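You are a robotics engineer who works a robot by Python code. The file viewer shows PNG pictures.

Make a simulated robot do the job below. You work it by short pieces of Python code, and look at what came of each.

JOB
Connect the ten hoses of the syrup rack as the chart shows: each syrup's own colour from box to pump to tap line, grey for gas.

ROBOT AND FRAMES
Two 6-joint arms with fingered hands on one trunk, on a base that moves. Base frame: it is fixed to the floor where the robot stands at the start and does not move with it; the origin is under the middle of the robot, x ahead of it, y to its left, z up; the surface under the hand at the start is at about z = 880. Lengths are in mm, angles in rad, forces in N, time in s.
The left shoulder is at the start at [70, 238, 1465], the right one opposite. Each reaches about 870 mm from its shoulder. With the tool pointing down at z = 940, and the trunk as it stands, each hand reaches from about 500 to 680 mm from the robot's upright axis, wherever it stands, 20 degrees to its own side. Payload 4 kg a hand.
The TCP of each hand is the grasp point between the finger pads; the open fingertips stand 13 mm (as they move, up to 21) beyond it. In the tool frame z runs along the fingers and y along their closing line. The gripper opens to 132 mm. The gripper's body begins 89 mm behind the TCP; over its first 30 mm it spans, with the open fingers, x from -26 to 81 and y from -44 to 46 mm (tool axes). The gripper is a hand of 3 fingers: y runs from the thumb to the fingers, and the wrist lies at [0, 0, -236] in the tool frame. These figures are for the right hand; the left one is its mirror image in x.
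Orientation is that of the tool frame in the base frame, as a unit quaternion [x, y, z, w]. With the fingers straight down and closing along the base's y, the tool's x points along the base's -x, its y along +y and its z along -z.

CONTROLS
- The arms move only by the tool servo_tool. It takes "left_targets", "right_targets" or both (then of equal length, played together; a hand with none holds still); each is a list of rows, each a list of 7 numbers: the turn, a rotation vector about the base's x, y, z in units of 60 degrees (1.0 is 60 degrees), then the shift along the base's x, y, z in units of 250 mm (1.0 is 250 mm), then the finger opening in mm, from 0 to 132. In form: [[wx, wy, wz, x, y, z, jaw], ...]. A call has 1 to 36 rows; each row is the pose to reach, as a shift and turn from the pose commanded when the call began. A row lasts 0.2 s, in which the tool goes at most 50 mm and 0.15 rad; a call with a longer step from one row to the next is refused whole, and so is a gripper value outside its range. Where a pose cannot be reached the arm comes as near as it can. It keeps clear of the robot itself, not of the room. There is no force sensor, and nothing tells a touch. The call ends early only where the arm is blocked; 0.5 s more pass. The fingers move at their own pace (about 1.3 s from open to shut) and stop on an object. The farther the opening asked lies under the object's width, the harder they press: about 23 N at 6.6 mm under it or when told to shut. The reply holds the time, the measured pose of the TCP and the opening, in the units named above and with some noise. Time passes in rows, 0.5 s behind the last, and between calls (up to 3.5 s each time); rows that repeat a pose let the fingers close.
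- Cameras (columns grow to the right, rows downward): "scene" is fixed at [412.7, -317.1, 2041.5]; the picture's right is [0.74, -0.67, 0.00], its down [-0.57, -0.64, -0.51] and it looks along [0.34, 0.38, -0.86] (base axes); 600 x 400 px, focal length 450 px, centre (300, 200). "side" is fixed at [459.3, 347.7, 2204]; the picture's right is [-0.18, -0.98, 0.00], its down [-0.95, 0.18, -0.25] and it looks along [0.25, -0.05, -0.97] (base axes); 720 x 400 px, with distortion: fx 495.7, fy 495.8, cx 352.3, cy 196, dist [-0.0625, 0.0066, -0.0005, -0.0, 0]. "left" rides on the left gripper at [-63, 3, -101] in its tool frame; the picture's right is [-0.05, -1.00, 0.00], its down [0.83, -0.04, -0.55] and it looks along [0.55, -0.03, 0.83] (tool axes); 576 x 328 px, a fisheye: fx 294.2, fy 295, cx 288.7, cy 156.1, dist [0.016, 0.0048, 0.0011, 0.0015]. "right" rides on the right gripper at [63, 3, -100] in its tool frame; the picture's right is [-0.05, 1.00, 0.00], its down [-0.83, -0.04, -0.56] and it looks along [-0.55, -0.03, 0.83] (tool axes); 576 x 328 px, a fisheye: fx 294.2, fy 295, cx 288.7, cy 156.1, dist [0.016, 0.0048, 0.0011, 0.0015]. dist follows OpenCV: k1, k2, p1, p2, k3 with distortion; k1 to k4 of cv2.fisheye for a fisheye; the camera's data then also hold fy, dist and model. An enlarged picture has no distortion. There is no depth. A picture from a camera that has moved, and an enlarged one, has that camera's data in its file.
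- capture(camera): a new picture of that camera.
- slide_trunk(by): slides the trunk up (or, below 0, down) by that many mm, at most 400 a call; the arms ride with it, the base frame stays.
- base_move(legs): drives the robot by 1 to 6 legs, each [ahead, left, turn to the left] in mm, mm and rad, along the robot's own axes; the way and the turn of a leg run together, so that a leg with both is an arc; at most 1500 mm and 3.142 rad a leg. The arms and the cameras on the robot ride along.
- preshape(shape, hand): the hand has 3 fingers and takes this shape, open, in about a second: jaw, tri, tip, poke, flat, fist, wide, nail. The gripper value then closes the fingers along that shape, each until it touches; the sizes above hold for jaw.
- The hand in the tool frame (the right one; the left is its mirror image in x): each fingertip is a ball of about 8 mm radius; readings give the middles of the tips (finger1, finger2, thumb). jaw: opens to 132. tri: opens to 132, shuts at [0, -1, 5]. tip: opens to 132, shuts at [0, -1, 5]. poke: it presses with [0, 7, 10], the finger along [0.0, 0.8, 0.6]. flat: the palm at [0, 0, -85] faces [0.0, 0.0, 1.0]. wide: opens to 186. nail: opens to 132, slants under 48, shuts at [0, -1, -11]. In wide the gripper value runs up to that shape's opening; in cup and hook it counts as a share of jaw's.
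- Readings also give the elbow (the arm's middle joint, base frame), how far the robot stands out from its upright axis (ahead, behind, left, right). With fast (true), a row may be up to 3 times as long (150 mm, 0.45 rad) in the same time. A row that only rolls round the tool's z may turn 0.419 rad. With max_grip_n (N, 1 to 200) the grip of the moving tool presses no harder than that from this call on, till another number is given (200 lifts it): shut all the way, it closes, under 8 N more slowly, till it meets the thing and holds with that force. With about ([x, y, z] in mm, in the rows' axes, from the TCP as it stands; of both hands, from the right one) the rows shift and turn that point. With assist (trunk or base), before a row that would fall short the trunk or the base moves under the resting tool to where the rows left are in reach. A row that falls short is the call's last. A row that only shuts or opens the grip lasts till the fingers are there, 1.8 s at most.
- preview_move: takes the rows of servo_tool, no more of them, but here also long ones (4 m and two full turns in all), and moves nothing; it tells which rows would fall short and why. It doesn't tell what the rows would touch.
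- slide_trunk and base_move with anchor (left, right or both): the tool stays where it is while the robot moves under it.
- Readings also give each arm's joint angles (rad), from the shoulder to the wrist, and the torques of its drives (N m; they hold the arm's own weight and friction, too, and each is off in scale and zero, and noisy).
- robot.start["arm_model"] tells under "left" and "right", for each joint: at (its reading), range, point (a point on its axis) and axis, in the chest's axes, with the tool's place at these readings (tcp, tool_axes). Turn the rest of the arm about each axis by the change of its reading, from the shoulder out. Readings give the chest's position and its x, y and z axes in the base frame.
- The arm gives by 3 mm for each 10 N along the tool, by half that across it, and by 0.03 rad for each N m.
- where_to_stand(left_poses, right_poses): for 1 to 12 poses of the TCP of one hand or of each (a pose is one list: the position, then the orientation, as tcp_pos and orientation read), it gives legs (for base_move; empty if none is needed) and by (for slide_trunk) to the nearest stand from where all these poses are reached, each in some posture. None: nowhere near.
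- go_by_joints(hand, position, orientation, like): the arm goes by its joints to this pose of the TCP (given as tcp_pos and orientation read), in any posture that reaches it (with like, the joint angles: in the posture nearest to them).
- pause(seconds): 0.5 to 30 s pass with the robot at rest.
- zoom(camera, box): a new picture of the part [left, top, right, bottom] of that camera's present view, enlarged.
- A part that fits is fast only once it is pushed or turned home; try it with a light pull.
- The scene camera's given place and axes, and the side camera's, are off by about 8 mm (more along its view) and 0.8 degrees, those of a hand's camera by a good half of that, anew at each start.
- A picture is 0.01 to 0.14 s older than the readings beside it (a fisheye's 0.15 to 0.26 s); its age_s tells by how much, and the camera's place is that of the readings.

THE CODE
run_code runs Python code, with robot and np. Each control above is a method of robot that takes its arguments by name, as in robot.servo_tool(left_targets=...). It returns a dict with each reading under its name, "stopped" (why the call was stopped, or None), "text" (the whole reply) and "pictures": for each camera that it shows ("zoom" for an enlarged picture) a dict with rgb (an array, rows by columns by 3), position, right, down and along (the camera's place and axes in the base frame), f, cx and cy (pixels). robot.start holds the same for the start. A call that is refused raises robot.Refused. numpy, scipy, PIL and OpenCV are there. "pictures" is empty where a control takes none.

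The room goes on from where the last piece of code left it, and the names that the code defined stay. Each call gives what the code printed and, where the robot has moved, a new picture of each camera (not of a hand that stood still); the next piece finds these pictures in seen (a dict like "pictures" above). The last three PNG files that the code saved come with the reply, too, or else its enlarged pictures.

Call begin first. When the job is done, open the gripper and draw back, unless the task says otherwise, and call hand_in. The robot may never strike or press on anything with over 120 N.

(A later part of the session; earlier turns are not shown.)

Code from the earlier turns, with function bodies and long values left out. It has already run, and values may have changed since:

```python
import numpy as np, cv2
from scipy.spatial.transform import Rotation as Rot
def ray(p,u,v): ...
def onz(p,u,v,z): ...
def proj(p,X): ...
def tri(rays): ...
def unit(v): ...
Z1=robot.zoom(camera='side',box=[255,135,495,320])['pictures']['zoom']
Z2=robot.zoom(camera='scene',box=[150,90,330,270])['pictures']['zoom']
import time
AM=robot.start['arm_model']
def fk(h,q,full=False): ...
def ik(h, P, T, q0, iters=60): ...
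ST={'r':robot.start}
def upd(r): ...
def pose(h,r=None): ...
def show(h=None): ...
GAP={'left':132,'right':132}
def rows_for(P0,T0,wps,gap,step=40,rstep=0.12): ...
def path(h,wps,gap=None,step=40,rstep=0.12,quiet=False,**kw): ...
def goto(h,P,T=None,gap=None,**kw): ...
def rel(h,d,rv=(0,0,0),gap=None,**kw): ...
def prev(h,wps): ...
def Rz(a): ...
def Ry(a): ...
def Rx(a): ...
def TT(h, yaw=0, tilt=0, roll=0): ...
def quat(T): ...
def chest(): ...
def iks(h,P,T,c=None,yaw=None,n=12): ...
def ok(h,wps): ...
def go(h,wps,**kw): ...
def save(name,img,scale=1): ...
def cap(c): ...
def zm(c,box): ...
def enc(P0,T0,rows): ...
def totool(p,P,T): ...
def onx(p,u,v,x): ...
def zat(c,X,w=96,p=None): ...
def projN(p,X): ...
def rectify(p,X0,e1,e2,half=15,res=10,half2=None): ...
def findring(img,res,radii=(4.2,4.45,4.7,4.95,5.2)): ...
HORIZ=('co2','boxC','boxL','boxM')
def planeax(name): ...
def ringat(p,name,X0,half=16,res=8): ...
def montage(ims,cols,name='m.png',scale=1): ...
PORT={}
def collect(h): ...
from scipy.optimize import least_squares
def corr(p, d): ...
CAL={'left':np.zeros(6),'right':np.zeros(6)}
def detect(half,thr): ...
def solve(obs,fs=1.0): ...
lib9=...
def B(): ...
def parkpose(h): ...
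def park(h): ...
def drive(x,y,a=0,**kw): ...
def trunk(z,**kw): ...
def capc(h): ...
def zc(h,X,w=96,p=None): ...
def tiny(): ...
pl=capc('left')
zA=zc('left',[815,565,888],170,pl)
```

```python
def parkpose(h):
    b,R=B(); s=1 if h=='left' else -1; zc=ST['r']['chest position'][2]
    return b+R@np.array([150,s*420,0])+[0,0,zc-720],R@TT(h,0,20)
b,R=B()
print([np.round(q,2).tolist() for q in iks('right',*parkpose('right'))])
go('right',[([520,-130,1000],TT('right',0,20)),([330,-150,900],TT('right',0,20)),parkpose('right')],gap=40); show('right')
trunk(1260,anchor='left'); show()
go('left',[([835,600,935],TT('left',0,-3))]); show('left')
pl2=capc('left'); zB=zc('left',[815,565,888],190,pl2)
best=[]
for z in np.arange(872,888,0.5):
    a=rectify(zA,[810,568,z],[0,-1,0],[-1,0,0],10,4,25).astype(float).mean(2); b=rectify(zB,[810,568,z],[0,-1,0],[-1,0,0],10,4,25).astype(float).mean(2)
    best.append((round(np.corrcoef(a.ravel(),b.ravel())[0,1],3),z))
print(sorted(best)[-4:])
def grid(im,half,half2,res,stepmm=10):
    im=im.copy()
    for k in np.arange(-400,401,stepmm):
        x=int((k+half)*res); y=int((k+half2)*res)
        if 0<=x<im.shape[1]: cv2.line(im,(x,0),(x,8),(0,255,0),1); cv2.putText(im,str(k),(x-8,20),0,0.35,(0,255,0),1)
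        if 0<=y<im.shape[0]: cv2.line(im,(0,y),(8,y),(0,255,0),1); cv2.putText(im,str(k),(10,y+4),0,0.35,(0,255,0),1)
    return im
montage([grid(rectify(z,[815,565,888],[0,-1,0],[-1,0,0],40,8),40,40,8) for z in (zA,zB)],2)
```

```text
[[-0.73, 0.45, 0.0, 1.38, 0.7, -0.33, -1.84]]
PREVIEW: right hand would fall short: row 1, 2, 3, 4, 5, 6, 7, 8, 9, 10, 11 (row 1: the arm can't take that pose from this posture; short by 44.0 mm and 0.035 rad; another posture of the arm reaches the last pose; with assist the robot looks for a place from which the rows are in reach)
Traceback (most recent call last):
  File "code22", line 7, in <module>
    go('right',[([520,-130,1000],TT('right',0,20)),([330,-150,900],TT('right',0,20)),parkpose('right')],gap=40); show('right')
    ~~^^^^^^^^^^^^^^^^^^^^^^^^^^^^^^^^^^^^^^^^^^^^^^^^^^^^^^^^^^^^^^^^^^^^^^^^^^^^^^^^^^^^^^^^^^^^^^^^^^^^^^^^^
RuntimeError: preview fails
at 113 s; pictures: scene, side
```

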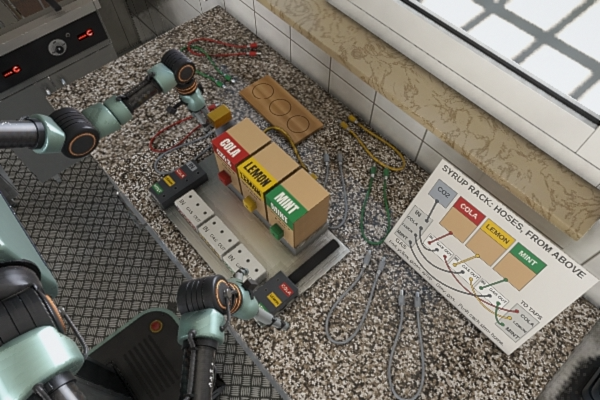

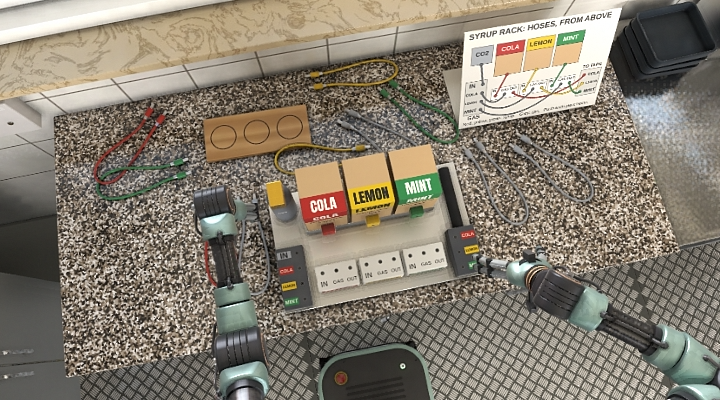

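```python
S0=robot.start['pictures']['side']; C0=robot.start['pictures']['scene']
sobs=[(Z1,n,uv) for n,uv in dict(cI=(246.5,297),cG=(275.5,291.5),cO=(304.5,286),lI=(341.5,278.5),lG=(371,272.5),lO=(401,266.5),mI=(434,259),mG=(463.5,253.5),mO=(493,247.5),gI=(191.5,253),gC=(197,286),gL=(203,319),gM=(208.5,352.5),tC=(532,218.5),tL=(540,251.5),tM=(548,284)).items()]
cobs=[(Z2,n,uv) for n,uv in dict(cI=(190,238),cG=(205,255),cO=(221,273),lI=(244,297),lG=(261,316),lO=(278,335),mI=(301,361),mG=(318,380),gI=(208,185),gC=(187,200),boxL=(316,258),boxC=(262,201)).items()]
for nm,ob in (('side',sobs),('scene',cobs)):
    def res(d): return np.r_[np.concatenate([(proj(corr(z,d),PORT[n])-np.array(uv)-0.3)/0.7 for z,n,uv in ob]),d[:2]/8,d[2]/14,d[3:]/0.012]
    s=least_squares(res,np.zeros(6),x_scale=[1,1,1,.001,.001,.001]); CAL[nm]=s.x; print(nm,np.round(s.x,4).tolist(),np.abs(s.fun[:-6]).max().round(2))
Sc=corr(S0,CAL['side']); Cc=corr(C0,CAL['scene']); Z1c=corr(Z1,CAL['side']); Z2c=corr(Z2,CAL['scene'])
for n,a,b in [('colatop FL',(208,180),(238,112)),('colatop BL',(186,73),(316,62)),('minttop BR',(478,21),(499,232)),('co2 top',(145,128),(254,50))]:
    print(n,*tri([ray(Z1c,*a),ray(Z2c,*b)]))
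for n,a,b in [('chart TL',(465,31),(442,159)),('chart TR',(621,8),(598,283)),('chart BL',(459,129),(385,241)),('chart BR',(592,105),(509,355)),('counter FL',(66,375),(47,96)),('counter BL',(54,117),(219,6)),('board a',(204,119),(270,74)),('board b',(207,163),(240,92)),('board c',(305,104),(323,124))]:
    print(n,*tri([ray(Sc,*a),ray(Cc,*b)]))
for n,uv in dict(wall1=(200,88),wall2=(420,50),edgeR=(680,245),edgeM=(450,292),chartfoot=(444,71)).items(): print(n,onz(Sc,*uv,880))
for x in (1050,1100,1150,1200): print('sill',[onx(Sc,*uv,x) for uv in ((100,85),(400,27))],[onx(Cc,*uv,x) for uv in ((300,30),(440,145))])
save('a.png',cap('scene')['rgb'],2)
```

```text
side [-6.7915, -5.0469, -5.6858, 0.0098, 0.0091, 0.0029] 2.66
scene [4.2054, 8.5784, 3.208, 0.0019, -0.0147, -0.0178] 4.49
colatop FL [ 727.2  407.9 1084. ] [0.66, 0.66]
colatop BL [ 851.   412.7 1080.1] [3.3, 3.3]
minttop BR [ 851.7   77.1 1083.1] [1.81, 1.81]
co2 top [ 793.9  465.2 1097.2] [0.63, 0.63]
chart TL [1097.1  -56.3 1154.6] [5.77, 5.77]
chart TR [1097.8 -471.8 1151.9] [6.08, 6.08]
chart BL [947.3 -59.4 901.3] [0.52, 0.52]
chart BR [ 952.2 -469.   900. ] [0.51, 0.51]
counter FL [ 475.3 1089.1  891.7] [4.82, 4.82]
counter BL [1198.9 1085.3  905.6] [3.31, 3.31]
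board a [1106.6  649.8  913.4] [0.5, 0.5]
board b [978.8 657.9 903.6] [1.04, 1.04]
board c [1096.3  360.2  913.4] [2.52, 2.52]
wall1 [1225.8  658.8  880. ]
wall2 [1229.4  -13.   880. ]
edgeR [ 505.4 -599.2  880. ]
edgeM [507.3  70.1 880. ]
chartfoot [1146.6  -68.1  880. ]
sill [array([1050. ,  779.1, 1272.5]), array([1050. ,  131.7, 1299. ])] [array([1050. ,  421.8, 1261.3]), array([1050. ,  -54.5, 1240.8])]
sill [array([1100. ,  815.4, 1192.5]), array([1100. ,  112.8, 1221.2])] [array([1100. ,  480.3, 1200.7]), array([1100. ,  -33.4, 1178.6])]
sill [array([1150. ,  851.6, 1112.4]), array([1150. ,   93.8, 1143.4])] [array([1150. ,  538.8, 1140.1]), array([1150. ,  -12.3, 1116.4])]
sill [array([1200. ,  887.9, 1032.4]), array([1200. ,   74.9, 1065.6])] [array([1200. ,  597.2, 1079.5]), array([1200. ,    8.8, 1054.2])]
at 113 s; pictures: a.png
```

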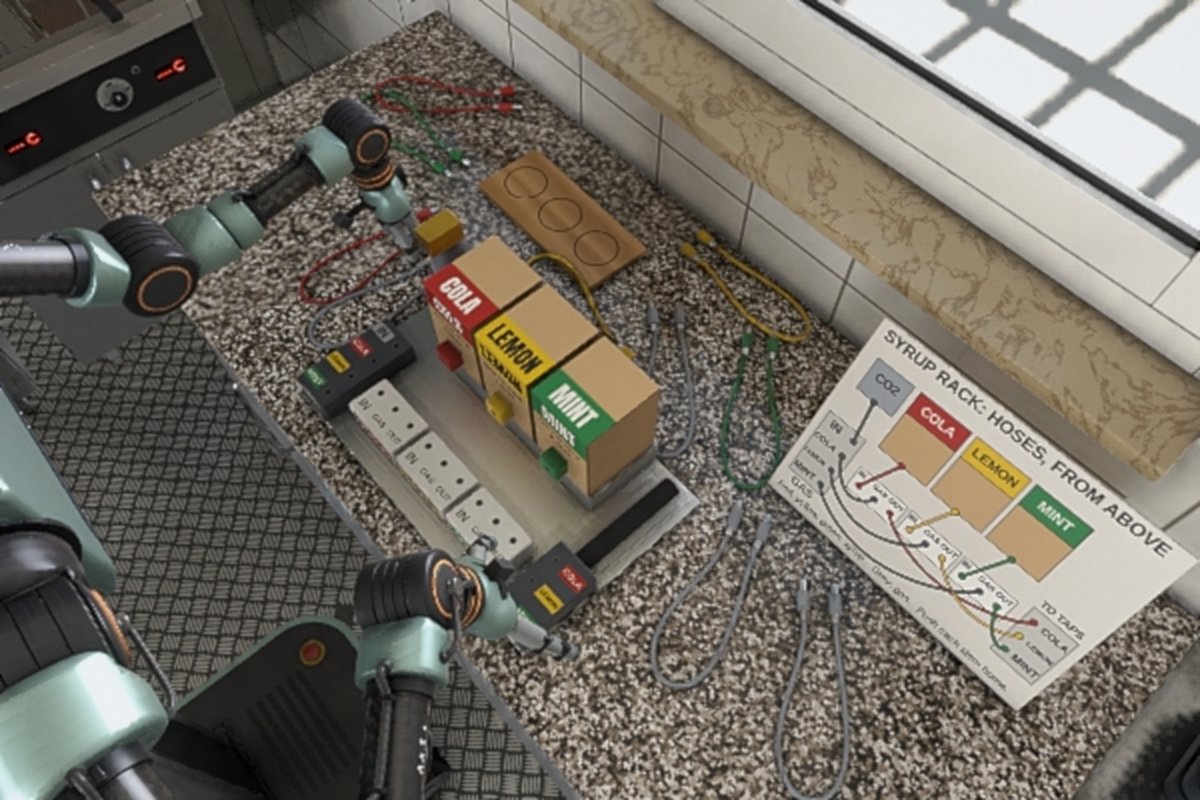

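```python
lib10=r'''
OBS={'counter':([485,-600,0],[1230,1100,880]),'handles':([445,-600,0],[500,1100,800]),'tray':([525,-12,880],[862,500,885]),
'pumps':([570,70,880],[628,412,935]),'gas':([535,433,880],[698,494,931]),'taps':([539,-14,880],[662,48,931]),'pipe':([660,0,880],[845,30,915]),
'boxes':([722,70,880],[855,414,1084]),'boxC':([702,343,955],[725,372,985]),'boxL':([703,227,955],[725,256,985]),'boxM':([704,111,955],[725,140,985]),'shelf':([712,62,880],[860,420,940]),
'co2':([767,437,880],[820,489,1098]),'chart1':([945,-475,880],[1160,-55,950]),'chart2':([985,-475,880],[1160,-55,1020]),'chart3':([1025,-475,880],[1160,-55,1090]),'chart4':([1062,-475,880],[1160,-55,1160]),
'wall':([1212,-2000,0],[1500,2000,3000]),'sill':([1135,-450,1105],[1300,1000,1170]),'board':([975,350,880],[1125,670,900])}
def handsph(h,gap,shape='jaw'):
    s=1 if h=='right' else -1; g=gap-16
    L=[(0,0,-236,58),(0,0,-190,45),(0,0,-150,42),(-45,0,-150,18),(0,20,-112,29),(0,-20,-112,29),(63,3,-105,23),(45,0,-125,18)]
    for x,sg in ((12,1),(-12,1),(0,-1)):
        L+=[(x,sg*38,-85,12),(x,sg*(43+g*.09),-62,11),(x,sg*(48+g*.17),-38,11.5),(x,sg*(41+g*.27),-24,9),(x,sg*((33 if sg>0 else 26)+g*.38),-10,10),(x,sg*(gap/2+8),4.5,8)]
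    L=np.array(L,float); L[:,0]*=s; return L
def sdf(X,skip=()):
    D=[];N=[]
    for n,(a,b) in OBS.items():
        if n in skip: continue
        d=np.maximum(np.array(a)-X,X-np.array(b)); D.append(np.linalg.norm(np.maximum(d,0),axis=1)+np.minimum(d.max(1),0)); N.append(n)
    return np.array(D),N
def handclear(h,P,T,gap,skip=(),notips=False):
    L=handsph(h,gap)
    if notips: L=L[L[:,2]<0]
    D,N=sdf(np.array(P)+L[:,:3]@T.T,skip); D=D-L[:,3]; i,j=np.unravel_index(D.argmin(),D.shape)
    return round(float(D[i,j]),1),N[i],L[j,:3].round().tolist()
def armclear(h,q,gap,C=None,A=None,skip=()):
    if C is None: C,A=chest()
    P,T,pts,_=fk(h,q,True); P=C+A@P; T=A@T; pts=[C+A@p for p in pts]
    X=[pts[1]+(pts[3]-pts[1])*s for s in (0,.5,.75,1)]+[pts[3]+(pts[5]-pts[3])*s for s in (.2,.4,.6,.8)]; rr=np.array([70,60,55,62,55,50,42,42])
    D,N=sdf(np.array(X),skip); D=D-rr; i,j=np.unravel_index(D.argmin(),D.shape)
    return min((round(float(D[i,j]),1),N[i],'arm%d'%j),handclear(h,P,T,gap,skip),key=lambda t:t[0])
def Q(h): return np.array(ST['r'][h+'_joint angles'])
def jrows(h,qs,Pend=None,Tend=None,gap=None,step=40,rstep=0.12):
    C,A=chest(); gap=GAP[h] if gap is None else gap
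    seq=[Q(h)]+list(qs); dense=[seq[0]]
    for a,b in zip(seq[:-1],seq[1:]):
        n=int(np.abs(b-a).max()/0.02)+1; dense+=[a+(b-a)*(i/n) for i in range(1,n+1)]
    F=[fk(h,q) for q in dense]; F=[(C+A@p,A@t) for p,t in F]
    P0,T0=pose(h); d0=P0-F[0][0]; r0=Rot.from_matrix(T0@F[0][1].T).as_rotvec()
    d1=(np.array(Pend)-F[-1][0]) if Pend is not None else d0*0; r1=Rot.from_matrix(Tend@F[-1][1].T).as_rotvec() if Tend is not None else r0*0
    wps=[];Pa,Ta,qa=P0,T0,dense[0];cl=(1e9,)
    G=[(p+d0+(d1-d0)*i/(len(F)-1),Rot.from_rotvec(r0+(r1-r0)*i/(len(F)-1)).as_matrix()@t) for i,(p,t) in enumerate(F)]
    for i in range(1,len(G)):
        last=i==len(G)-1
        if last or np.linalg.norm(G[i+1][0]-Pa)>step or np.linalg.norm(Rot.from_matrix(G[i+1][1]@Ta.T).as_rotvec())>rstep or np.abs(dense[i+1]-qa).max()>0.2:
            Pa,Ta=G[i]; qa=dense[i]; wps.append((Pa,Ta)); cl=min(cl,armclear(h,qa,gap),key=lambda t:t[0])
    return wps,cl
def pickq(h,P,T,like=None,n=10):
    s=iks(h,P,T,n=n)
    if not s: raise RuntimeError('no IK')
    q0=Q(h) if like is None else np.array(like)
    return min(s,key=lambda q:np.abs(q-q0).sum())
def jgo(h,P,T,gap=None,like=None,via=(),minc=10,step=40,rstep=0.12,dry=False):
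    q=pickq(h,P,T,like); wps,cl=jrows(h,[np.array(v) for v in via]+[q],P,T,gap,step,rstep)
    if dry or cl[0]<minc:
        print('jgo',np.round(q,2).tolist(),'clear',cl,len(wps))
        if dry: return wps
        raise RuntimeError('too close')
    if not ok(h,wps): raise RuntimeError('preview fails')
    r=path(h,wps,gap,step=50,rstep=0.15)
    if r.get('bad'): raise RuntimeError('move fell short')
    return r
def lclear(h,wps,gap=None,skip=()):
    P0,T0=pose(h); gap=GAP[h] if gap is None else gap
    return min((handclear(h,P,T,g,skip) for P,T,g in rows_for(P0,T0,wps,gap,10,0.05)),key=lambda t:t[0])
'''
open('lib10.py','w').write(lib10); exec(lib10)
w=jgo('right',*parkpose('right'),gap=40,dry=True); print(np.array([p for p,t in w])[::2])
jgo('right',*parkpose('right'),gap=40); show('right')
```

```text
jgo [-0.73, 0.45, 0.0, 1.38, 0.7, -0.33, -1.84] clear (-31.8, 'counter', [-12.0, 28.0, 4.0]) 16
[[ 566.2  -43.3 1068. ]
 [ 572.   -70.3 1002.8]
 [ 556.7  -94.8  940.7]
 [ 525.6 -114.3  881. ]
 [ 484.2 -126.6  827.9]
 [ 438.2 -132.   783.6]
 [ 383.4 -131.2  742.3]
 [ 320.6 -123.4  705.7]]
jgo [-0.73, 0.45, 0.0, 1.38, 0.7, -0.33, -1.84] clear (-31.8, 'counter', [-12.0, 28.0, 4.0]) 16
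Traceback (most recent call last):
  File "code24", line 68, in <module>
    jgo('right',*parkpose('right'),gap=40); show('right')
    ~~~^^^^^^^^^^^^^^^^^^^^^^^^^^^^^^^^^^^
RuntimeError: too close
at 113 s; pictures: none, as the robot has not moved
```

```python
lib11=r'''
def selfclear(h,q):
    P,T,pts,_=fk(h,q,True); X=np.array([pts[3],(pts[3]+pts[5])/2,pts[5],(pts[5]+P)/2,P]); rr=np.array([60,45,58,60,60])
    d=np.maximum(np.array([-140,-130,-1500])-X,X-np.array([120,130,120])); D=np.linalg.norm(np.maximum(d,0),axis=1)+np.minimum(d.max(1),0)
    return (D-rr).min()
def segclear(h,a,b,gap):
    n=int(np.abs(b-a).max()/0.08)+1
    return min(min(armclear(h,a+(b-a)*i/n,gap)[0],selfclear(h,a+(b-a)*i/n)+30) for i in range(1,n+1))
def pgo(h,P,T,gap=None,like=None,want=40,tries=60,**kw):
    g=GAP[h] if gap is None else gap; g=max(g,GAP[h])
    q0=Q(h); q1=pickq(h,P,T,like); lo,hi=np.array(AM[h]['range']).T
    want=min(want,armclear(h,q0,g)[0]-3,armclear(h,q1,g)[0]-3)
    via=()
    if segclear(h,q0,q1,g)<want:
        rng=np.random.default_rng(1); cands=[]
        for i in range(tries*4):
            d=rng.normal(size=7)*np.array([1,1,0,1,.3,1,0])*(0.15+0.5*i/(tries*4)); s=rng.uniform(.3,.7)
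            v=np.clip(q0*s+q1*(1-s)+d,lo+0.05*(hi>lo),hi-0.05*(hi>lo))
            if v[1]<-0.15 or v[1]>1.35 or (q0[5]*q1[5]>0 and v[5]*np.sign(q0[5])<0.15): continue
            if armclear(h,v,g)[0]>=want: cands.append((np.linalg.norm(d),v))
        for _,v in sorted(cands,key=lambda t:t[0]):
            if segclear(h,q0,v,g)>=want and segclear(h,v,q1,g)>=want: via=(v,); break
        else: raise RuntimeError('no path')
    return jgo(h,P,T,gap,like=q1,via=via,minc=min(10,want-3),**kw)
def park(h): return pgo(h,*parkpose(h),gap=40,like=[-0.73,0.45,0,1.38,0.7,-0.33,-1.84],want=50)
'''
open('lib11.py','w').write(lib11); exec(lib11)
park('right'); show('right')
trunk(1260,anchor='left'); show()
go('left',[([835,600,935],TT('left',0,-3))]); show('left')
pl2=capc('left'); zB=zc('left',[815,565,888],190,pl2)
best=[]
for z in np.arange(872,888,0.5):
    a=rectify(zA,[810,568,z],[0,-1,0],[-1,0,0],10,4,25).astype(float).mean(2); b=rectify(zB,[810,568,z],[0,-1,0],[-1,0,0],10,4,25).astype(float).mean(2)
    best.append((round(np.corrcoef(a.ravel(),b.ravel())[0,1],3),z))
print(sorted(best)[-4:])
def grid(im,half,half2,res,stepmm=10):
    im=im.copy()
    for k in np.arange(-400,401,stepmm):
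        x=int((k+half)*res); y=int((k+half2)*res)
        if 0<=x<im.shape[1]: cv2.line(im,(x,0),(x,8),(0,255,0),1); cv2.putText(im,str(k),(x-8,20),0,0.35,(0,255,0),1)
        if 0<=y<im.shape[0]: cv2.line(im,(0,y),(8,y),(0,255,0),1); cv2.putText(im,str(k),(10,y+4),0,0.35,(0,255,0),1)
    return im
montage([grid(rectify(z,[815,565,888],[0,-1,0],[-1,0,0],40,8),40,40,8) for z in (zA,zB)],2)
```

```text
right P [ 298.  -117.4  694.2] x [-0.938, -0.002, -0.347] z [0.347, 0.002, -0.938] gap 40.0 q [-0.73, 0.46, 0.0, 1.37, 0.73, -0.32, -1.87]
base [147.8, 300.8, 0.001] chest [148.3, 299.5, 1412.9] t 116.4 stopped None
left P [789.6 584.3 959.5] x [0.996, 0.006, 0.084] z [0.084, 0.002, -0.996] gap 59.5 q [0.85, 0.11, 0.0, 1.22, 0.08, -1.98, -1.6]
right P [ 297.9 -119.5  539.9] x [-0.939, -0.002, -0.344] z [0.344, 0.002, -0.939] gap 40.0 q [-0.74, 0.46, 0.0, 1.37, 0.73, -0.32, -1.87]
base [147.8, 300.8, 0.001] chest [149.2, 298.6, 1260.8] t 119.3 stopped None
left P [834.1 599.1 936.5] x [0.999, -0.002, -0.054] z [-0.054, 0.002, -0.999] gap 59.5 q [1.23, 0.1, 0.0, 0.4, 0.03, -1.69, -1.67]
base [147.8, 300.8, 0.001] chest [149.4, 299.4, 1260.3] t 120.4 stopped None
[(np.float64(0.709), np.float64(878.0)), (np.float64(0.711), np.float64(876.5)), (np.float64(0.713), np.float64(877.5)), (np.float64(0.714), np.float64(877.0))]
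at 120 s; pictures: scene, right, left, side, m.png
```

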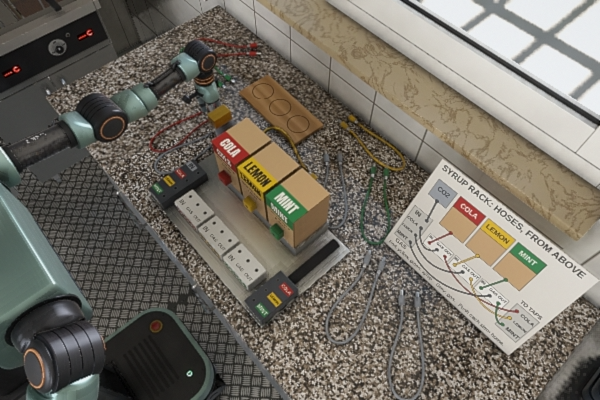

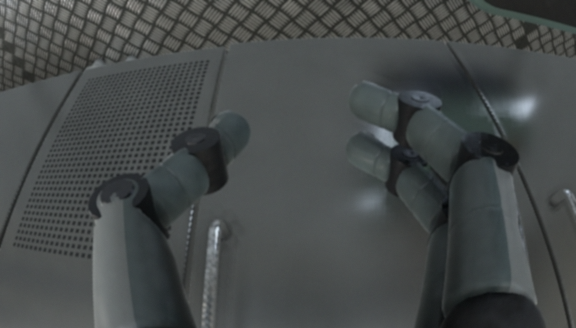

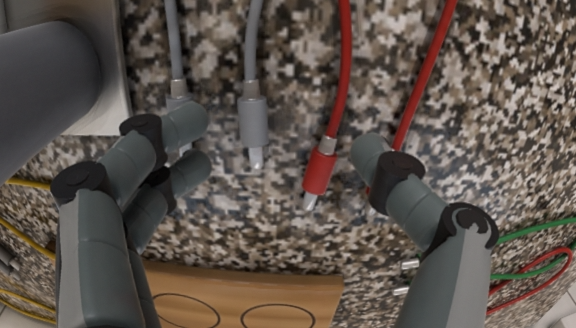

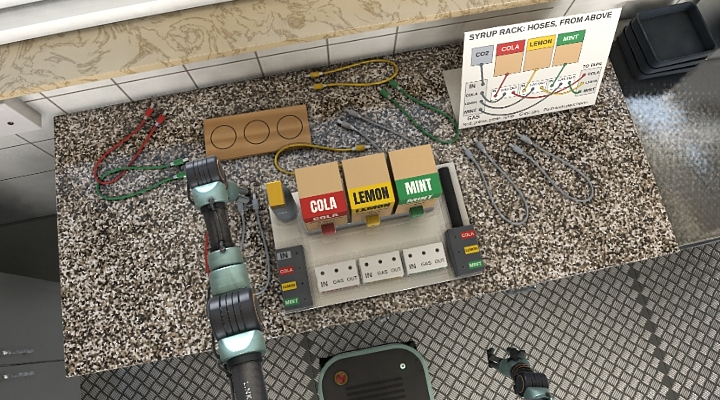

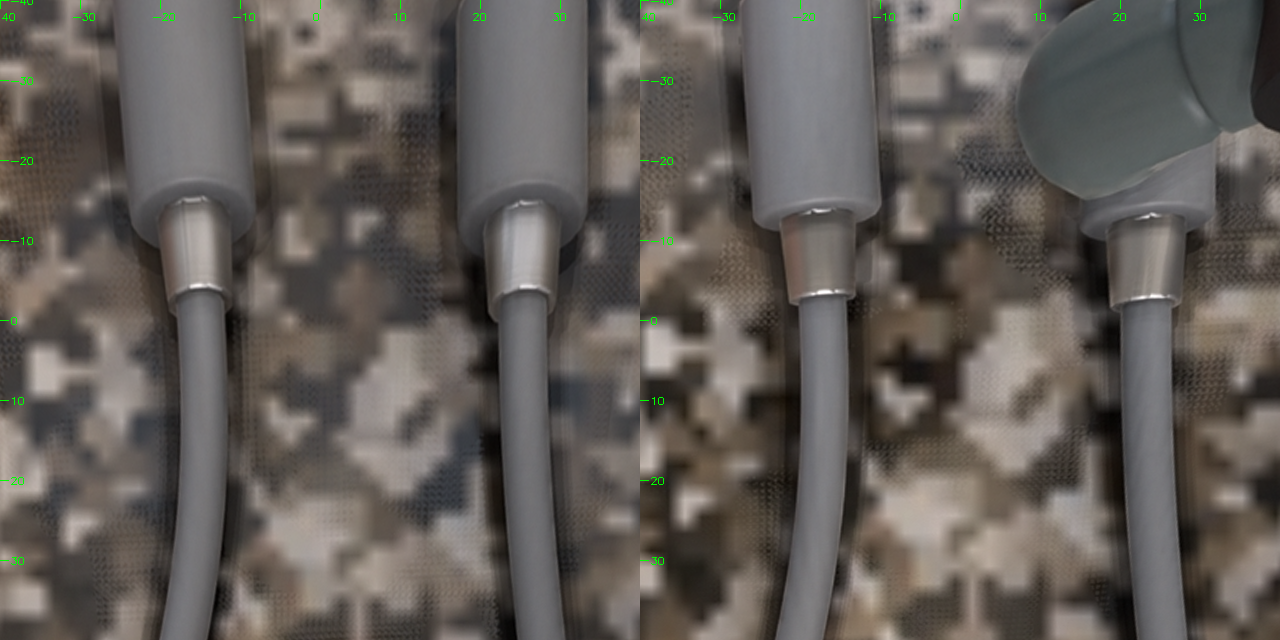

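```python
zB2=zc('left',[848,583,888],130,pl2)
montage([grid(rectify(z,[845,583,888],[0,-1,0],[-1,0,0],20,9,40),20,40,9,5) for z in (zA,zB,zB2)],3)
P,T=pose('left'); ct=totool(pl2,P,T); print(ct['position'],ST['r']['left_fingertips'])
for t in ST['r']['left_fingertips']: print(proj(ct,t))
```

```text
[-64.4   0.2 -99.7] [[-11.5, 37.2, 4.2], [12.7, 37.9, 5.1], [0.3, -39.2, 4.1]]
[189.9 120.9]
[195.6 168.2]
[371.3 153. ]
at 120 s; pictures: m.png
```

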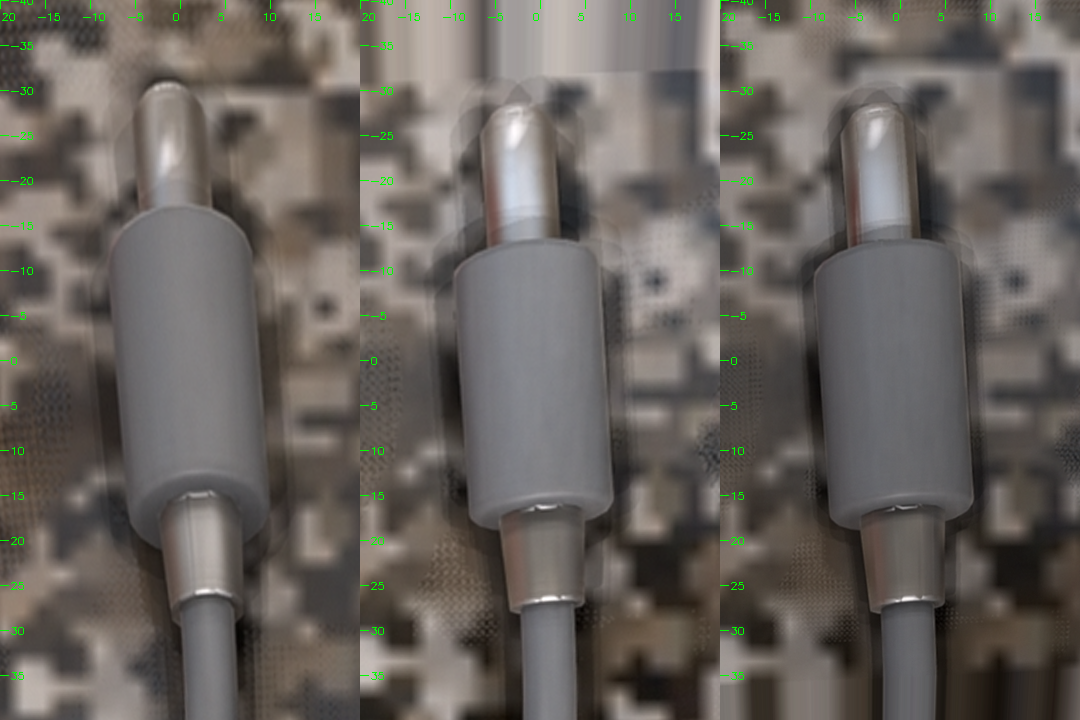

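```python
lib12=r'''
from scipy.optimize import minimize
from scipy.ndimage import map_coordinates
PL=dict(R=8.0,L=28.0,r=4.0,S=16.0,ch=2.0,rt=2.4,F=11.0,rf0=4.7,rf1=4.0)
def plugpts(o,F,u,m=PL):
    # outline samples (points, tangents); F: centre of the body's front face, u: towards the tip
    pts=[];tan=[];wt=[]
    v=F-o; ax=v@u; v=v-ax*u; dist=np.linalg.norm(v); v=v/dist; n=np.cross(u,v)
    def side(s0,s1,r0,r1,k,w=1):
        s=np.linspace(s0,s1,k); r=np.linspace(r0,r1,k); sa=r/dist; ca=np.sqrt(1-sa**2)
        for sg in (1,-1):
            X=F+s[:,None]*u+(r*ca*sg)[:,None]*n-(r*sa)[:,None]*v; pts.append(X); tan.append(np.tile(unit(X[-1]-X[0]),(k,1))); wt.append(np.full(k,w))
    def rim(s,r,a0,a1,k,w=1):
        a=np.radians(np.linspace(a0,a1,k)); pts.append(F+s*u+r*(np.sin(a)[:,None]*n-np.cos(a)[:,None]*v)); tan.append(np.cos(a)[:,None]*n+np.sin(a)[:,None]*v); wt.append(np.full(k,w))
    side(-m['L']+1,-1,m['R'],m['R'],18)
    hid=max(0,ax/dist*6.9)
    side(min(hid+.5,10),m['S']-m['ch']-.3,m['r'],m['r'],10)
    hid=max(0,-(ax-m['L'])/dist*6.5)
    side(-m['L']-1-min(hid,7),-m['L']-m['F']+.5,m['rf0'],m['rf1'],6,.6)
    rim(-.2,m['R']-.15,-75,75,14)
    if ax-m['L']>0:
        rim(-m['L']+.2,m['R']-.15,95,135,4); rim(-m['L']+.2,m['R']-.15,225,265,4); rim(-m['L'],m['rf0'],-70,70,6,.6)
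    else: rim(-m['L']+.2,m['R']-.15,-75,75,12)
    if ax+m['S']>0: rim(m['S'],m['rt'],-70,70,6)
    else: rim(m['S'],m['rt'],110,250,6)
    rim(-m['L']-m['F'],m['rf1'],-70,70,6,.6)
    return np.vstack(pts),np.vstack(tan),np.concatenate(wt)
def edgemaps(img,sigs):
    g=cv2.GaussianBlur(img.astype(np.float32),(0,0),0.9)
    gx=cv2.Sobel(g,cv2.CV_32F,1,0)/8; gy=cv2.Sobel(g,cv2.CV_32F,0,1)/8
    xx=(gx*gx).sum(2); yy=(gy*gy).sum(2); xy=(gx*gy).sum(2); t=xx+yy
    k=np.sqrt(t)/(np.sqrt(t)+14)/(t+1e-3)
    c2=(xx-yy)*k; s2=2*xy*k
    return [(cv2.GaussianBlur(c2,(0,0),s),cv2.GaussianBlur(s2,(0,0),s)) for s in sigs]
def plugscore(z,E,F,u,m=PL):
    X,Tn,w=plugpts(z['position'],F,u,m); a=projN(z,X); b=projN(z,X+0.3*Tn)-a; th=np.arctan2(b[:,0],-b[:,1]); co=[a[:,1]-.5,a[:,0]-.5]
    return float((w*(map_coordinates(E[0],co,order=1)*np.cos(2*th)+map_coordinates(E[1],co,order=1)*np.sin(2*th))).sum()/w.sum())
def fitplug(zs,F0,u0,dof,sig,n=1500,m=PL,keep=6):
    # dof: list of (shift vector, turn vector) about the body's middle; sig: spread of each
    if isinstance(zs,dict): zs=[zs]
    F0=np.array(F0,float); u0=unit(u0); c0=F0-14*u0
    Ds=np.array([d[0] for d in dof],float); Dr=np.array([d[1] for d in dof],float); sig=np.array(sig,float)
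    Es=[]
    for z in zs:
        ppm=z['f']/((F0-z['position'])@z['along']); Es.append(edgemaps(z['rgb'],[0.9*ppm,0.3*ppm,0.6]))
    def P(x):
        u=Rot.from_rotvec(x@Dr).apply(u0); return c0+x@Ds+14*u,u
    def f(x,l): 
        F,u=P(x); return -np.mean([plugscore(z,E[l],F,u,m) for z,E in zip(zs,Es)])*(1-0.02*((x/sig)**2).sum())
    rng=np.random.default_rng(0); X=rng.normal(size=(n,len(sig)))*sig; X[0]=0
    sc=np.array([f(x,0) for x in X]); out=[]
    st=np.where(np.linalg.norm(Dr,axis=1)>0,0.04,0.8)
    for x in X[np.argsort(sc)[:keep]]:
        for l,k in ((0,1),(1,.5),(2,.2)):
            s=minimize(f,x,args=(l,),method='Nelder-Mead',options=dict(initial_simplex=np.vstack([x,x+np.diag(st*k)]),xatol=2e-3,fatol=1e-5,maxfev=350)); x=s.x
        out.append((s.fun,x))
    sc,x=min(out,key=lambda t:t[0]); F,u=P(x)
    return F,u,round(-sc,3)
def drawplug(z,F,u,im=None,col=(0,255,0),m=PL):
    im=z['rgb'].copy() if im is None else im
    X,_,_=plugpts(z['position'],F,u,m)
    for a in projN(z,X): cv2.circle(im,(int(a[0]*16-8),int(a[1]*16-8)),20,col,-1,cv2.LINE_AA,4)
    return im
Z3=np.zeros(3); EX,EY,EZ=np.eye(3)
FLAT=[(EX,Z3),(EY,Z3),(Z3,EZ)]
'''
open('lib12.py','w').write(lib12); exec(lib12)
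t0=time.time(); ims=[]
for z in (zA,zB2):
    F,u,s=fitplug(z,[853,580,888],[1,0,0],FLAT,[6,6,.2]); print(F,u.round(3).tolist(),s)
    F,u,s=fitplug(z,F,u,FLAT+[(unit(F-z['position']),Z3),(Z3,EY)],[1,1,.03,4,.1],n=200,keep=3); print(F,u.round(3).tolist(),s)
    ims.append(drawplug(z,F,u))
print(time.time()-t0); montage(ims,2)
```

```text
[855.3 582.9 888. ] [0.997, 0.076, 0.0] 0.28
[858.5 583.2 885.9] [0.994, 0.078, 0.077] 0.309
[856.1 584.6 888. ] [0.998, 0.064, 0.0] 0.332
[856.2 584.6 887.6] [0.998, 0.064, 0.004] 0.34
9.54120659828186
at 120 s; pictures: m.png
```

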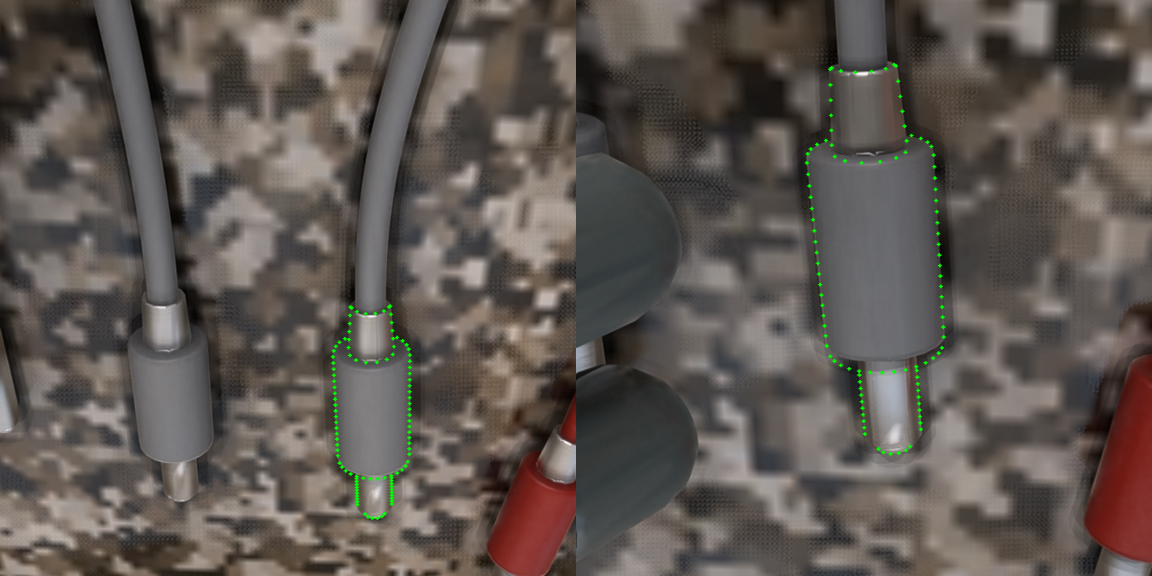

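```python
zR=zc('left',[872,622,888],110,pl2)
Fr,ur,s=fitplug(zR,[884,620,888],unit([1,-.2,0]),FLAT,[6,6,.2],m=dict(PL,L=26,S=17)); print(Fr,ur.round(3).tolist(),s)
data=[(zR,Fr,ur),(zB2,np.array([854.6,584.6,888]),unit([1,.064,0])),(zA,np.array([854,582.9,888]),unit([1,.076,0]))]
Es=[edgemaps(z['rgb'],[2.5,0.8]) for z,_,_ in data]
keys=['L','r','S','rt','F','rf0','rf1']
def unpack(x):
    m=dict(PL); m.update(zip(keys,x[:7])); out=[]
    for i,(z,F,u) in enumerate(data):
        d=x[7+4*i:][:4]; out.append((F+[d[0],d[1],0]+d[3]*unit(F-z['position']),Rot.from_rotvec([0,0,d[2]/20]).apply(u)))
    return m,out
x=np.r_[26,4,17,2.4,11,4.7,4,np.zeros(12)]
for l in (0,1,1):
    def f(x):
        m,o=unpack(x); return -sum(plugscore(d[0],E[l],F,u,m) for d,E,(F,u) in zip(data,Es,o))
    s=minimize(f,x,method='Nelder-Mead',options=dict(initial_simplex=np.vstack([x,x+np.eye(19)*(.5 if l==0 else .15)]),maxfev=3000,adaptive=True)); x=s.x
m,o=unpack(x); print({k:round(float(v),2) for k,v in m.items()},s.fun/3,[F for F,u in o])
montage([drawplug(d[0],F,u,m=m) for d,(F,u) in list(zip(data,o))[:2]],2)
```

```text
[885.5 621.8 888. ] [0.986, -0.165, 0.0] 0.416
{'R': 8.0, 'L': 26.57, 'r': 3.62, 'S': 17.81, 'ch': 2.0, 'rt': 2.42, 'F': 11.28, 'rf0': 2.77, 'rf1': 3.06} -0.35595230405319617 [array([885.9, 621.6, 887.9]), array([855.4, 584.7, 886.2]), array([854. , 582.6, 889.3])]
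at 120 s; pictures: m.png
```

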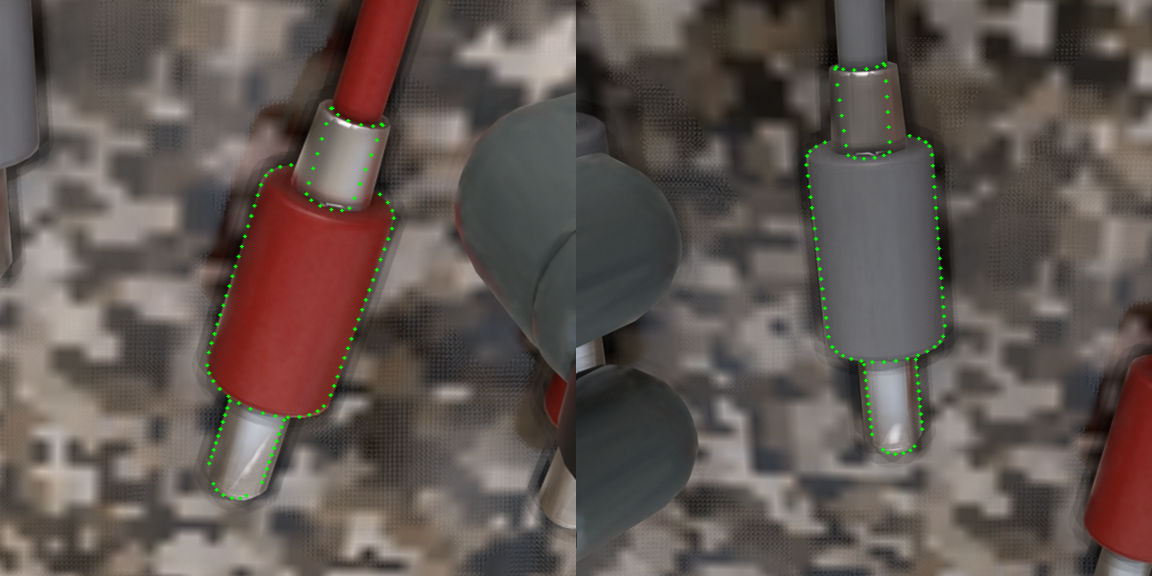

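```python
PL.update(L=26.6,S=17.6,F=11.5,rf0=4.9)
def graspT(h,u,tilt=6):
    return TT(h,np.degrees(np.arctan2(u[1],u[0])),tilt)
def graspP(F,u,T,s=22,zc=889.5):
    c=np.array(F)-s*np.array(u); c[2]=zc
    return c-4.5*T[:,2]
def step(h,d,gap=None,n=1,rv=(0,0,0),**kw):
    g=GAP[h] if gap is None else gap; GAP[h]=g
    rows=[list(map(float,np.r_[np.array(rv)/(np.pi/3)*(i/n),np.array(d)/250*(i/n),g])) for i in range(1,n+1)]
    return upd(robot.servo_tool(**{h+'_targets':rows},**kw))
F,u=np.array([855.3,584.6,888]),unit([.998,.064,0])
T=graspT('left',u); P=graspP(F,u,T); print(P)
go('left',[(P+[0,0,30],T)],gap=30); go('left',[(P+[0,0,8],T)]); show('left')
for i in range(5):
    r=step('left',[0,0,-2]); print(r['left_tcp_pos'],r['left_joint torques'],r['left_fingertips'])
```

```text
[832.9 583.2 894. ]
left P [832.3 582.9 902.3] x [0.992, 0.068, 0.104] z [0.104, 0.006, -0.995] gap 30.9 q [0.94, 0.09, 0.0, 0.86, 0.05, -1.7, -1.56]
base [147.8, 300.8, 0.001] chest [148.3, 298.2, 1261.0] t 122.3 stopped None
[833.0, 582.5, 898.9] [18.32, 0.46, 0.16, 5.97, 0.06, 0.09, -0.04] [[-11.5, 22.5, 4.9], [11.6, 23.2, 4.9], [0.8, -23.7, 4.2]]
[833.9, 582.9, 899.1] [17.78, 1.35, 0.25, 5.57, 0.09, 0.15, 0.01] [[-11.5, 22.5, 4.9], [11.6, 23.2, 4.9], [0.8, -23.7, 4.2]]
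[832.8, 582.7, 895.1] [18.55, 1.54, 0.11, 5.59, 0.15, 0.04, -0.04] [[-11.5, 22.5, 4.9], [11.6, 23.2, 4.9], [0.8, -23.7, 4.2]]
[833.0, 582.7, 894.6] [16.83, 1.66, 0.16, 5.02, 0.08, 0.26, -0.05] [[-11.5, 22.5, 4.9], [11.6, 23.2, 4.9], [0.8, -23.7, 4.2]]
[832.7, 583.0, 895.6] [14.19, 1.65, 0.28, 4.38, -0.08, -0.1, -0.05] [[-11.5, 22.5, 4.9], [11.6, 23.2, 4.9], [0.8, -23.7, 4.2]]
at 125 s; pictures: scene, left, side
```

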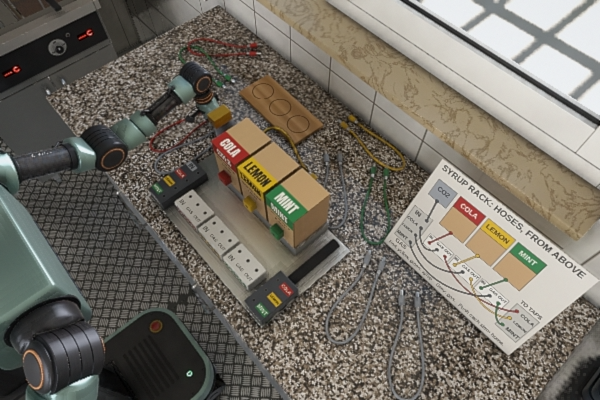

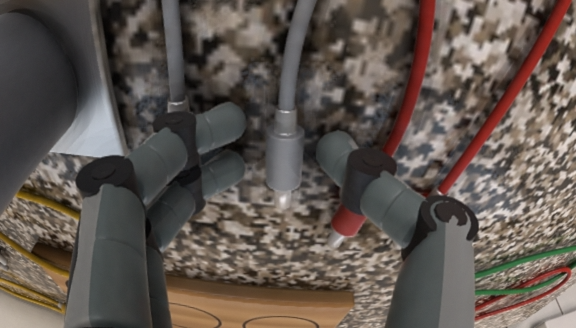

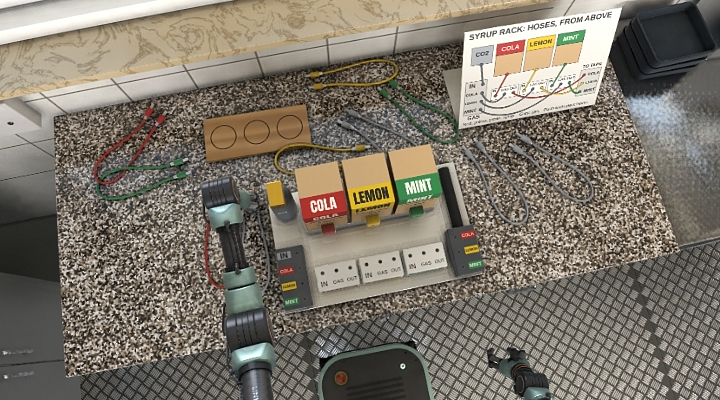

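```python
def sgn(h): return 1 if h=='left' else -1   # the plug's tip points along sgn*x of the tool
def inhand(h,F0=None,u0=None,sig=(3,2,3,.12,.12),w=125,n=1200,z=None):
    P,T=pose(h); s=sgn(h)
    F0=np.array([22*s,0,6.]) if F0 is None else np.array(F0); u0=unit([s,0,.1]) if u0 is None else u0
    z=z or zc(h,P+T@(F0-8*u0),w); zt=totool(z,P,T)
    F,u,sc=fitplug(zt,F0,u0,[(EX,Z3),(EY,Z3),(EZ,Z3),(Z3,EY),(Z3,EZ)],sig,n=n,keep=5)
    return F,u,sc,drawplug(zt,F,u),z
r=step('left',[0,0,2]); print(r['left_tcp_pos'],r['left_joint torques'])
F,u,sc,im0,_=inhand('left'); print('before',F,u.round(3).tolist(),sc)
r=step('left',[0,0,0],gap=0); print(r['left_tcp_pos'],r['left_finger_gap'],r['left_fingertips'])
r=step('left',[0,0,30],n=4); r=upd(robot.pause(seconds=0.5)); print(r['left_tcp_pos'],r['left_finger_gap'],r['left_fingertips'])
F,u,sc,im1,_=inhand('left'); print('after',F,u.round(3).tolist(),sc)
montage([im0,im1],2)
```

```text
[832.8, 583.3, 895.6] [16.17, 0.98, 0.3, 5.04, -0.15, 0.03, -0.03]
before [21.2 -1.9  7.1] [0.998, -0.009, 0.066] 0.329
[834.0, 581.6, 895.5] 10.5 [[-12.4, 12.2, 4.8], [11.7, 13.8, 5.0], [-0.3, -14.7, 4.1]]
[832.4, 582.5, 923.2] 10.1 [[-12.4, 12.2, 4.8], [12.4, 13.5, 4.4], [0.0, -11.5, 3.9]]
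after [20.   1.3  8.9] [0.991, -0.087, 0.1] 0.264
at 129 s; pictures: scene, left, side, m.png
```

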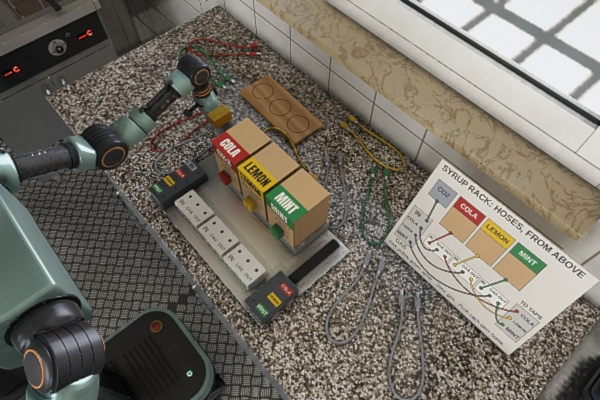

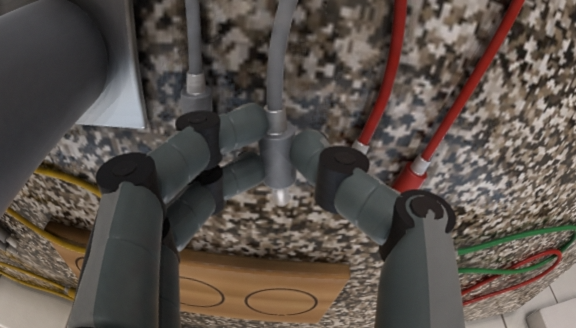

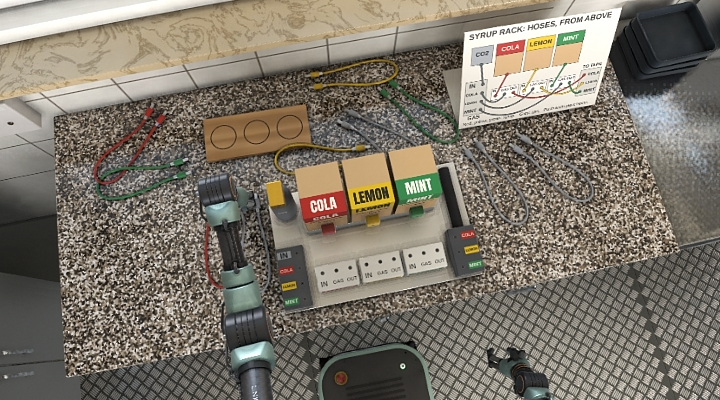

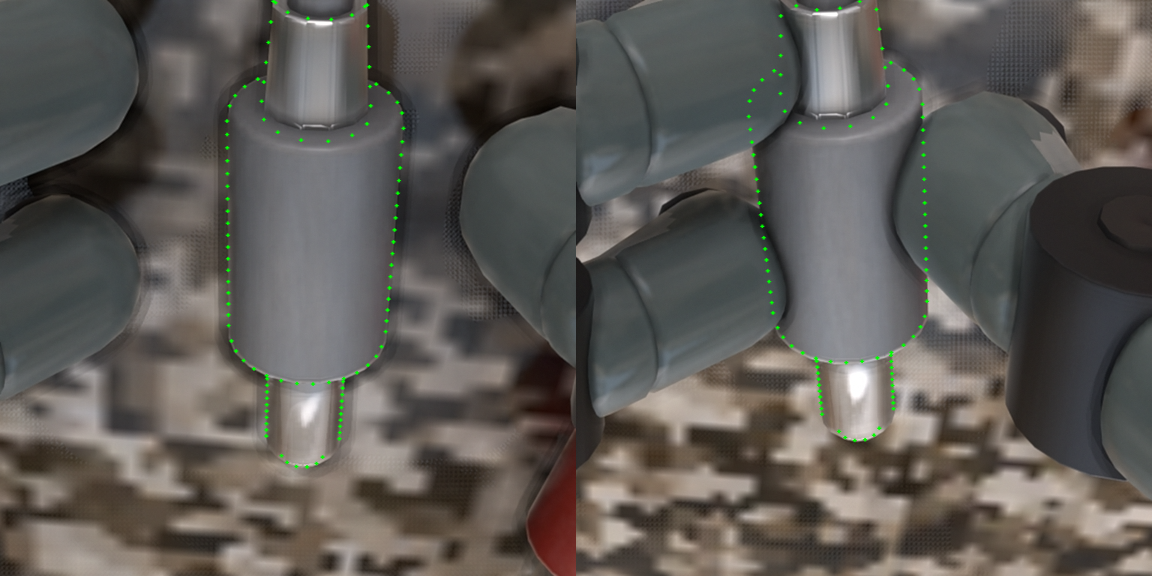

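```python
RA=0.011
def portaxis(n): return unit([1,RA,0]) if n in HORIZ else np.array([0,0,-1.])
def align(T0,ut,axis):
    a=T0@ut; c=np.cross(a,axis); s=np.linalg.norm(c)
    return Rot.from_rotvec(c/max(s,1e-9)*np.arctan2(s,a@axis)).as_matrix()@T0
HOLD={'left':(F,u)}
def insP(h,n,T,d,X=None):
    # TCP place with the stem's tip d mm in front of the port
    F,u=HOLD[h]; X=PORT[n] if X is None else X
    return X-portaxis(n)*d-T@(F+PL['S']*u)
go('left',[([790,585,960],TT('left',0,10))])
trunk(1480,anchor='left')
T=align(TT('left',0,5),HOLD['left'][1],portaxis('co2')); P=insP('left','co2',T,40); print(P,handclear('left',insP('left','co2',T,-17),T,12))
go('left',[([720,570,1060],TT('left',0,10)),(P,T)]); show('left')
```

```text
[ 689.6  464.1 1087.1] (1.1, 'co2', [12.0, 14.0, 4.0])
PREVIEW: left hand would fall short: row 5 (row 5: the arm would meet the robot's body; short by 4.0 mm and 0.0 rad; no clear posture reaches the last pose from here; it does with the base -100.0 mm ahead and 0.0 to the left; it does with the tool turned by [-0.192, -0.175, -0.017] rad about the base axes; with assist the robot looks for a place from which the rows are in reach)
Traceback (most recent call last):
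  File "code31", line 15, in <module>
    go('left',[([720,570,1060],TT('left',0,10)),(P,T)]); show('left')
    ~~^^^^^^^^^^^^^^^^^^^^^^^^^^^^^^^^^^^^^^^^^^^^^^^^^
RuntimeError: preview fails
at 134 s; pictures: scene, right, left, side
```

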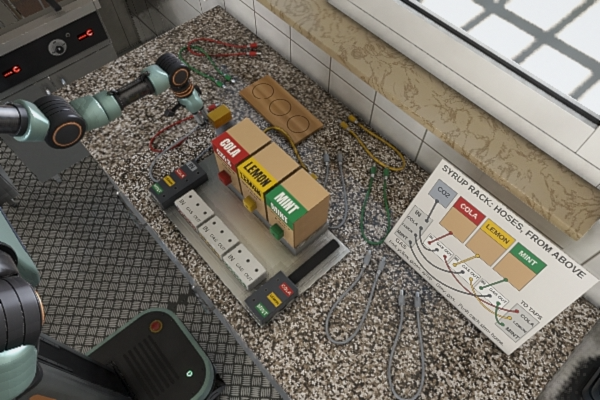

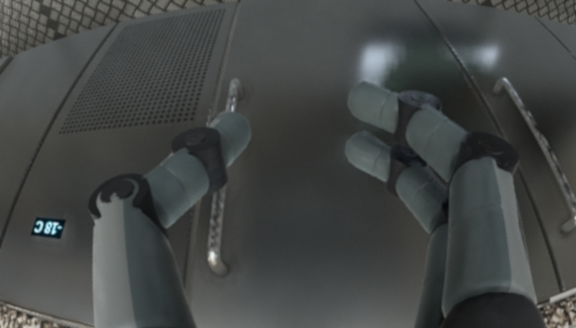

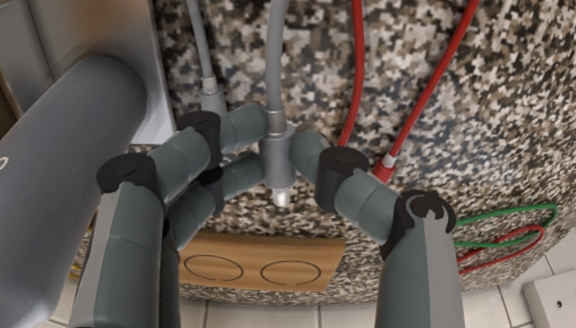

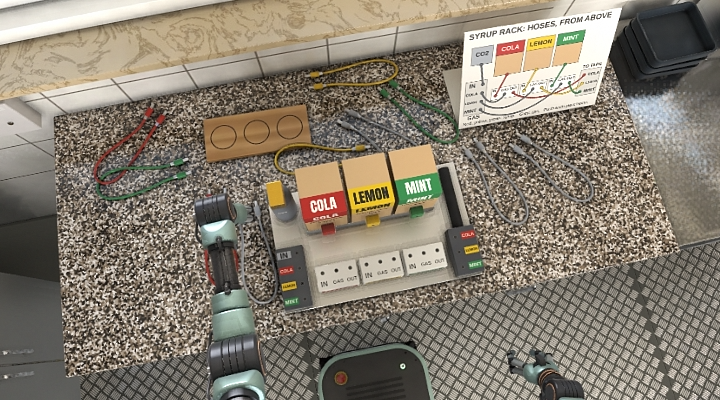

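```python
drive(140,190,anchor='left')
T=align(TT('left',0,5),HOLD['left'][1],portaxis('co2')); P=insP('left','co2',T,40)
go('left',[([720,570,1060],TT('left',0,10)),(P,T)]); show('left')
robot.pause(seconds=0.6)
F,u,sc,im1,z=inhand('left',*HOLD['left'],sig=(1,1,2,.06,.06),n=400); print('inhand',F,u.round(3).tolist(),sc)
zs=zm('scene',[140,50,280,200])
montage([im1,zs['rgb']],2)
```

```text
base [137.7, 188.6, -0.009] None
left P [ 686.3  464.3 1087.9] x [0.992, -0.074, 0.1] z [0.1, -0.002, -0.995] gap 9.7 q [0.43, 0.13, 0.0, 1.63, 0.13, -1.96, -1.63]
base [137.7, 188.6, -0.009] chest [138.7, 187.9, 1478.1] t 138.8 stopped None
inhand [21.1  1.8  7.6] [0.979, -0.12, 0.166] 0.101
at 143 s; pictures: scene, right, left, side, m.png
```

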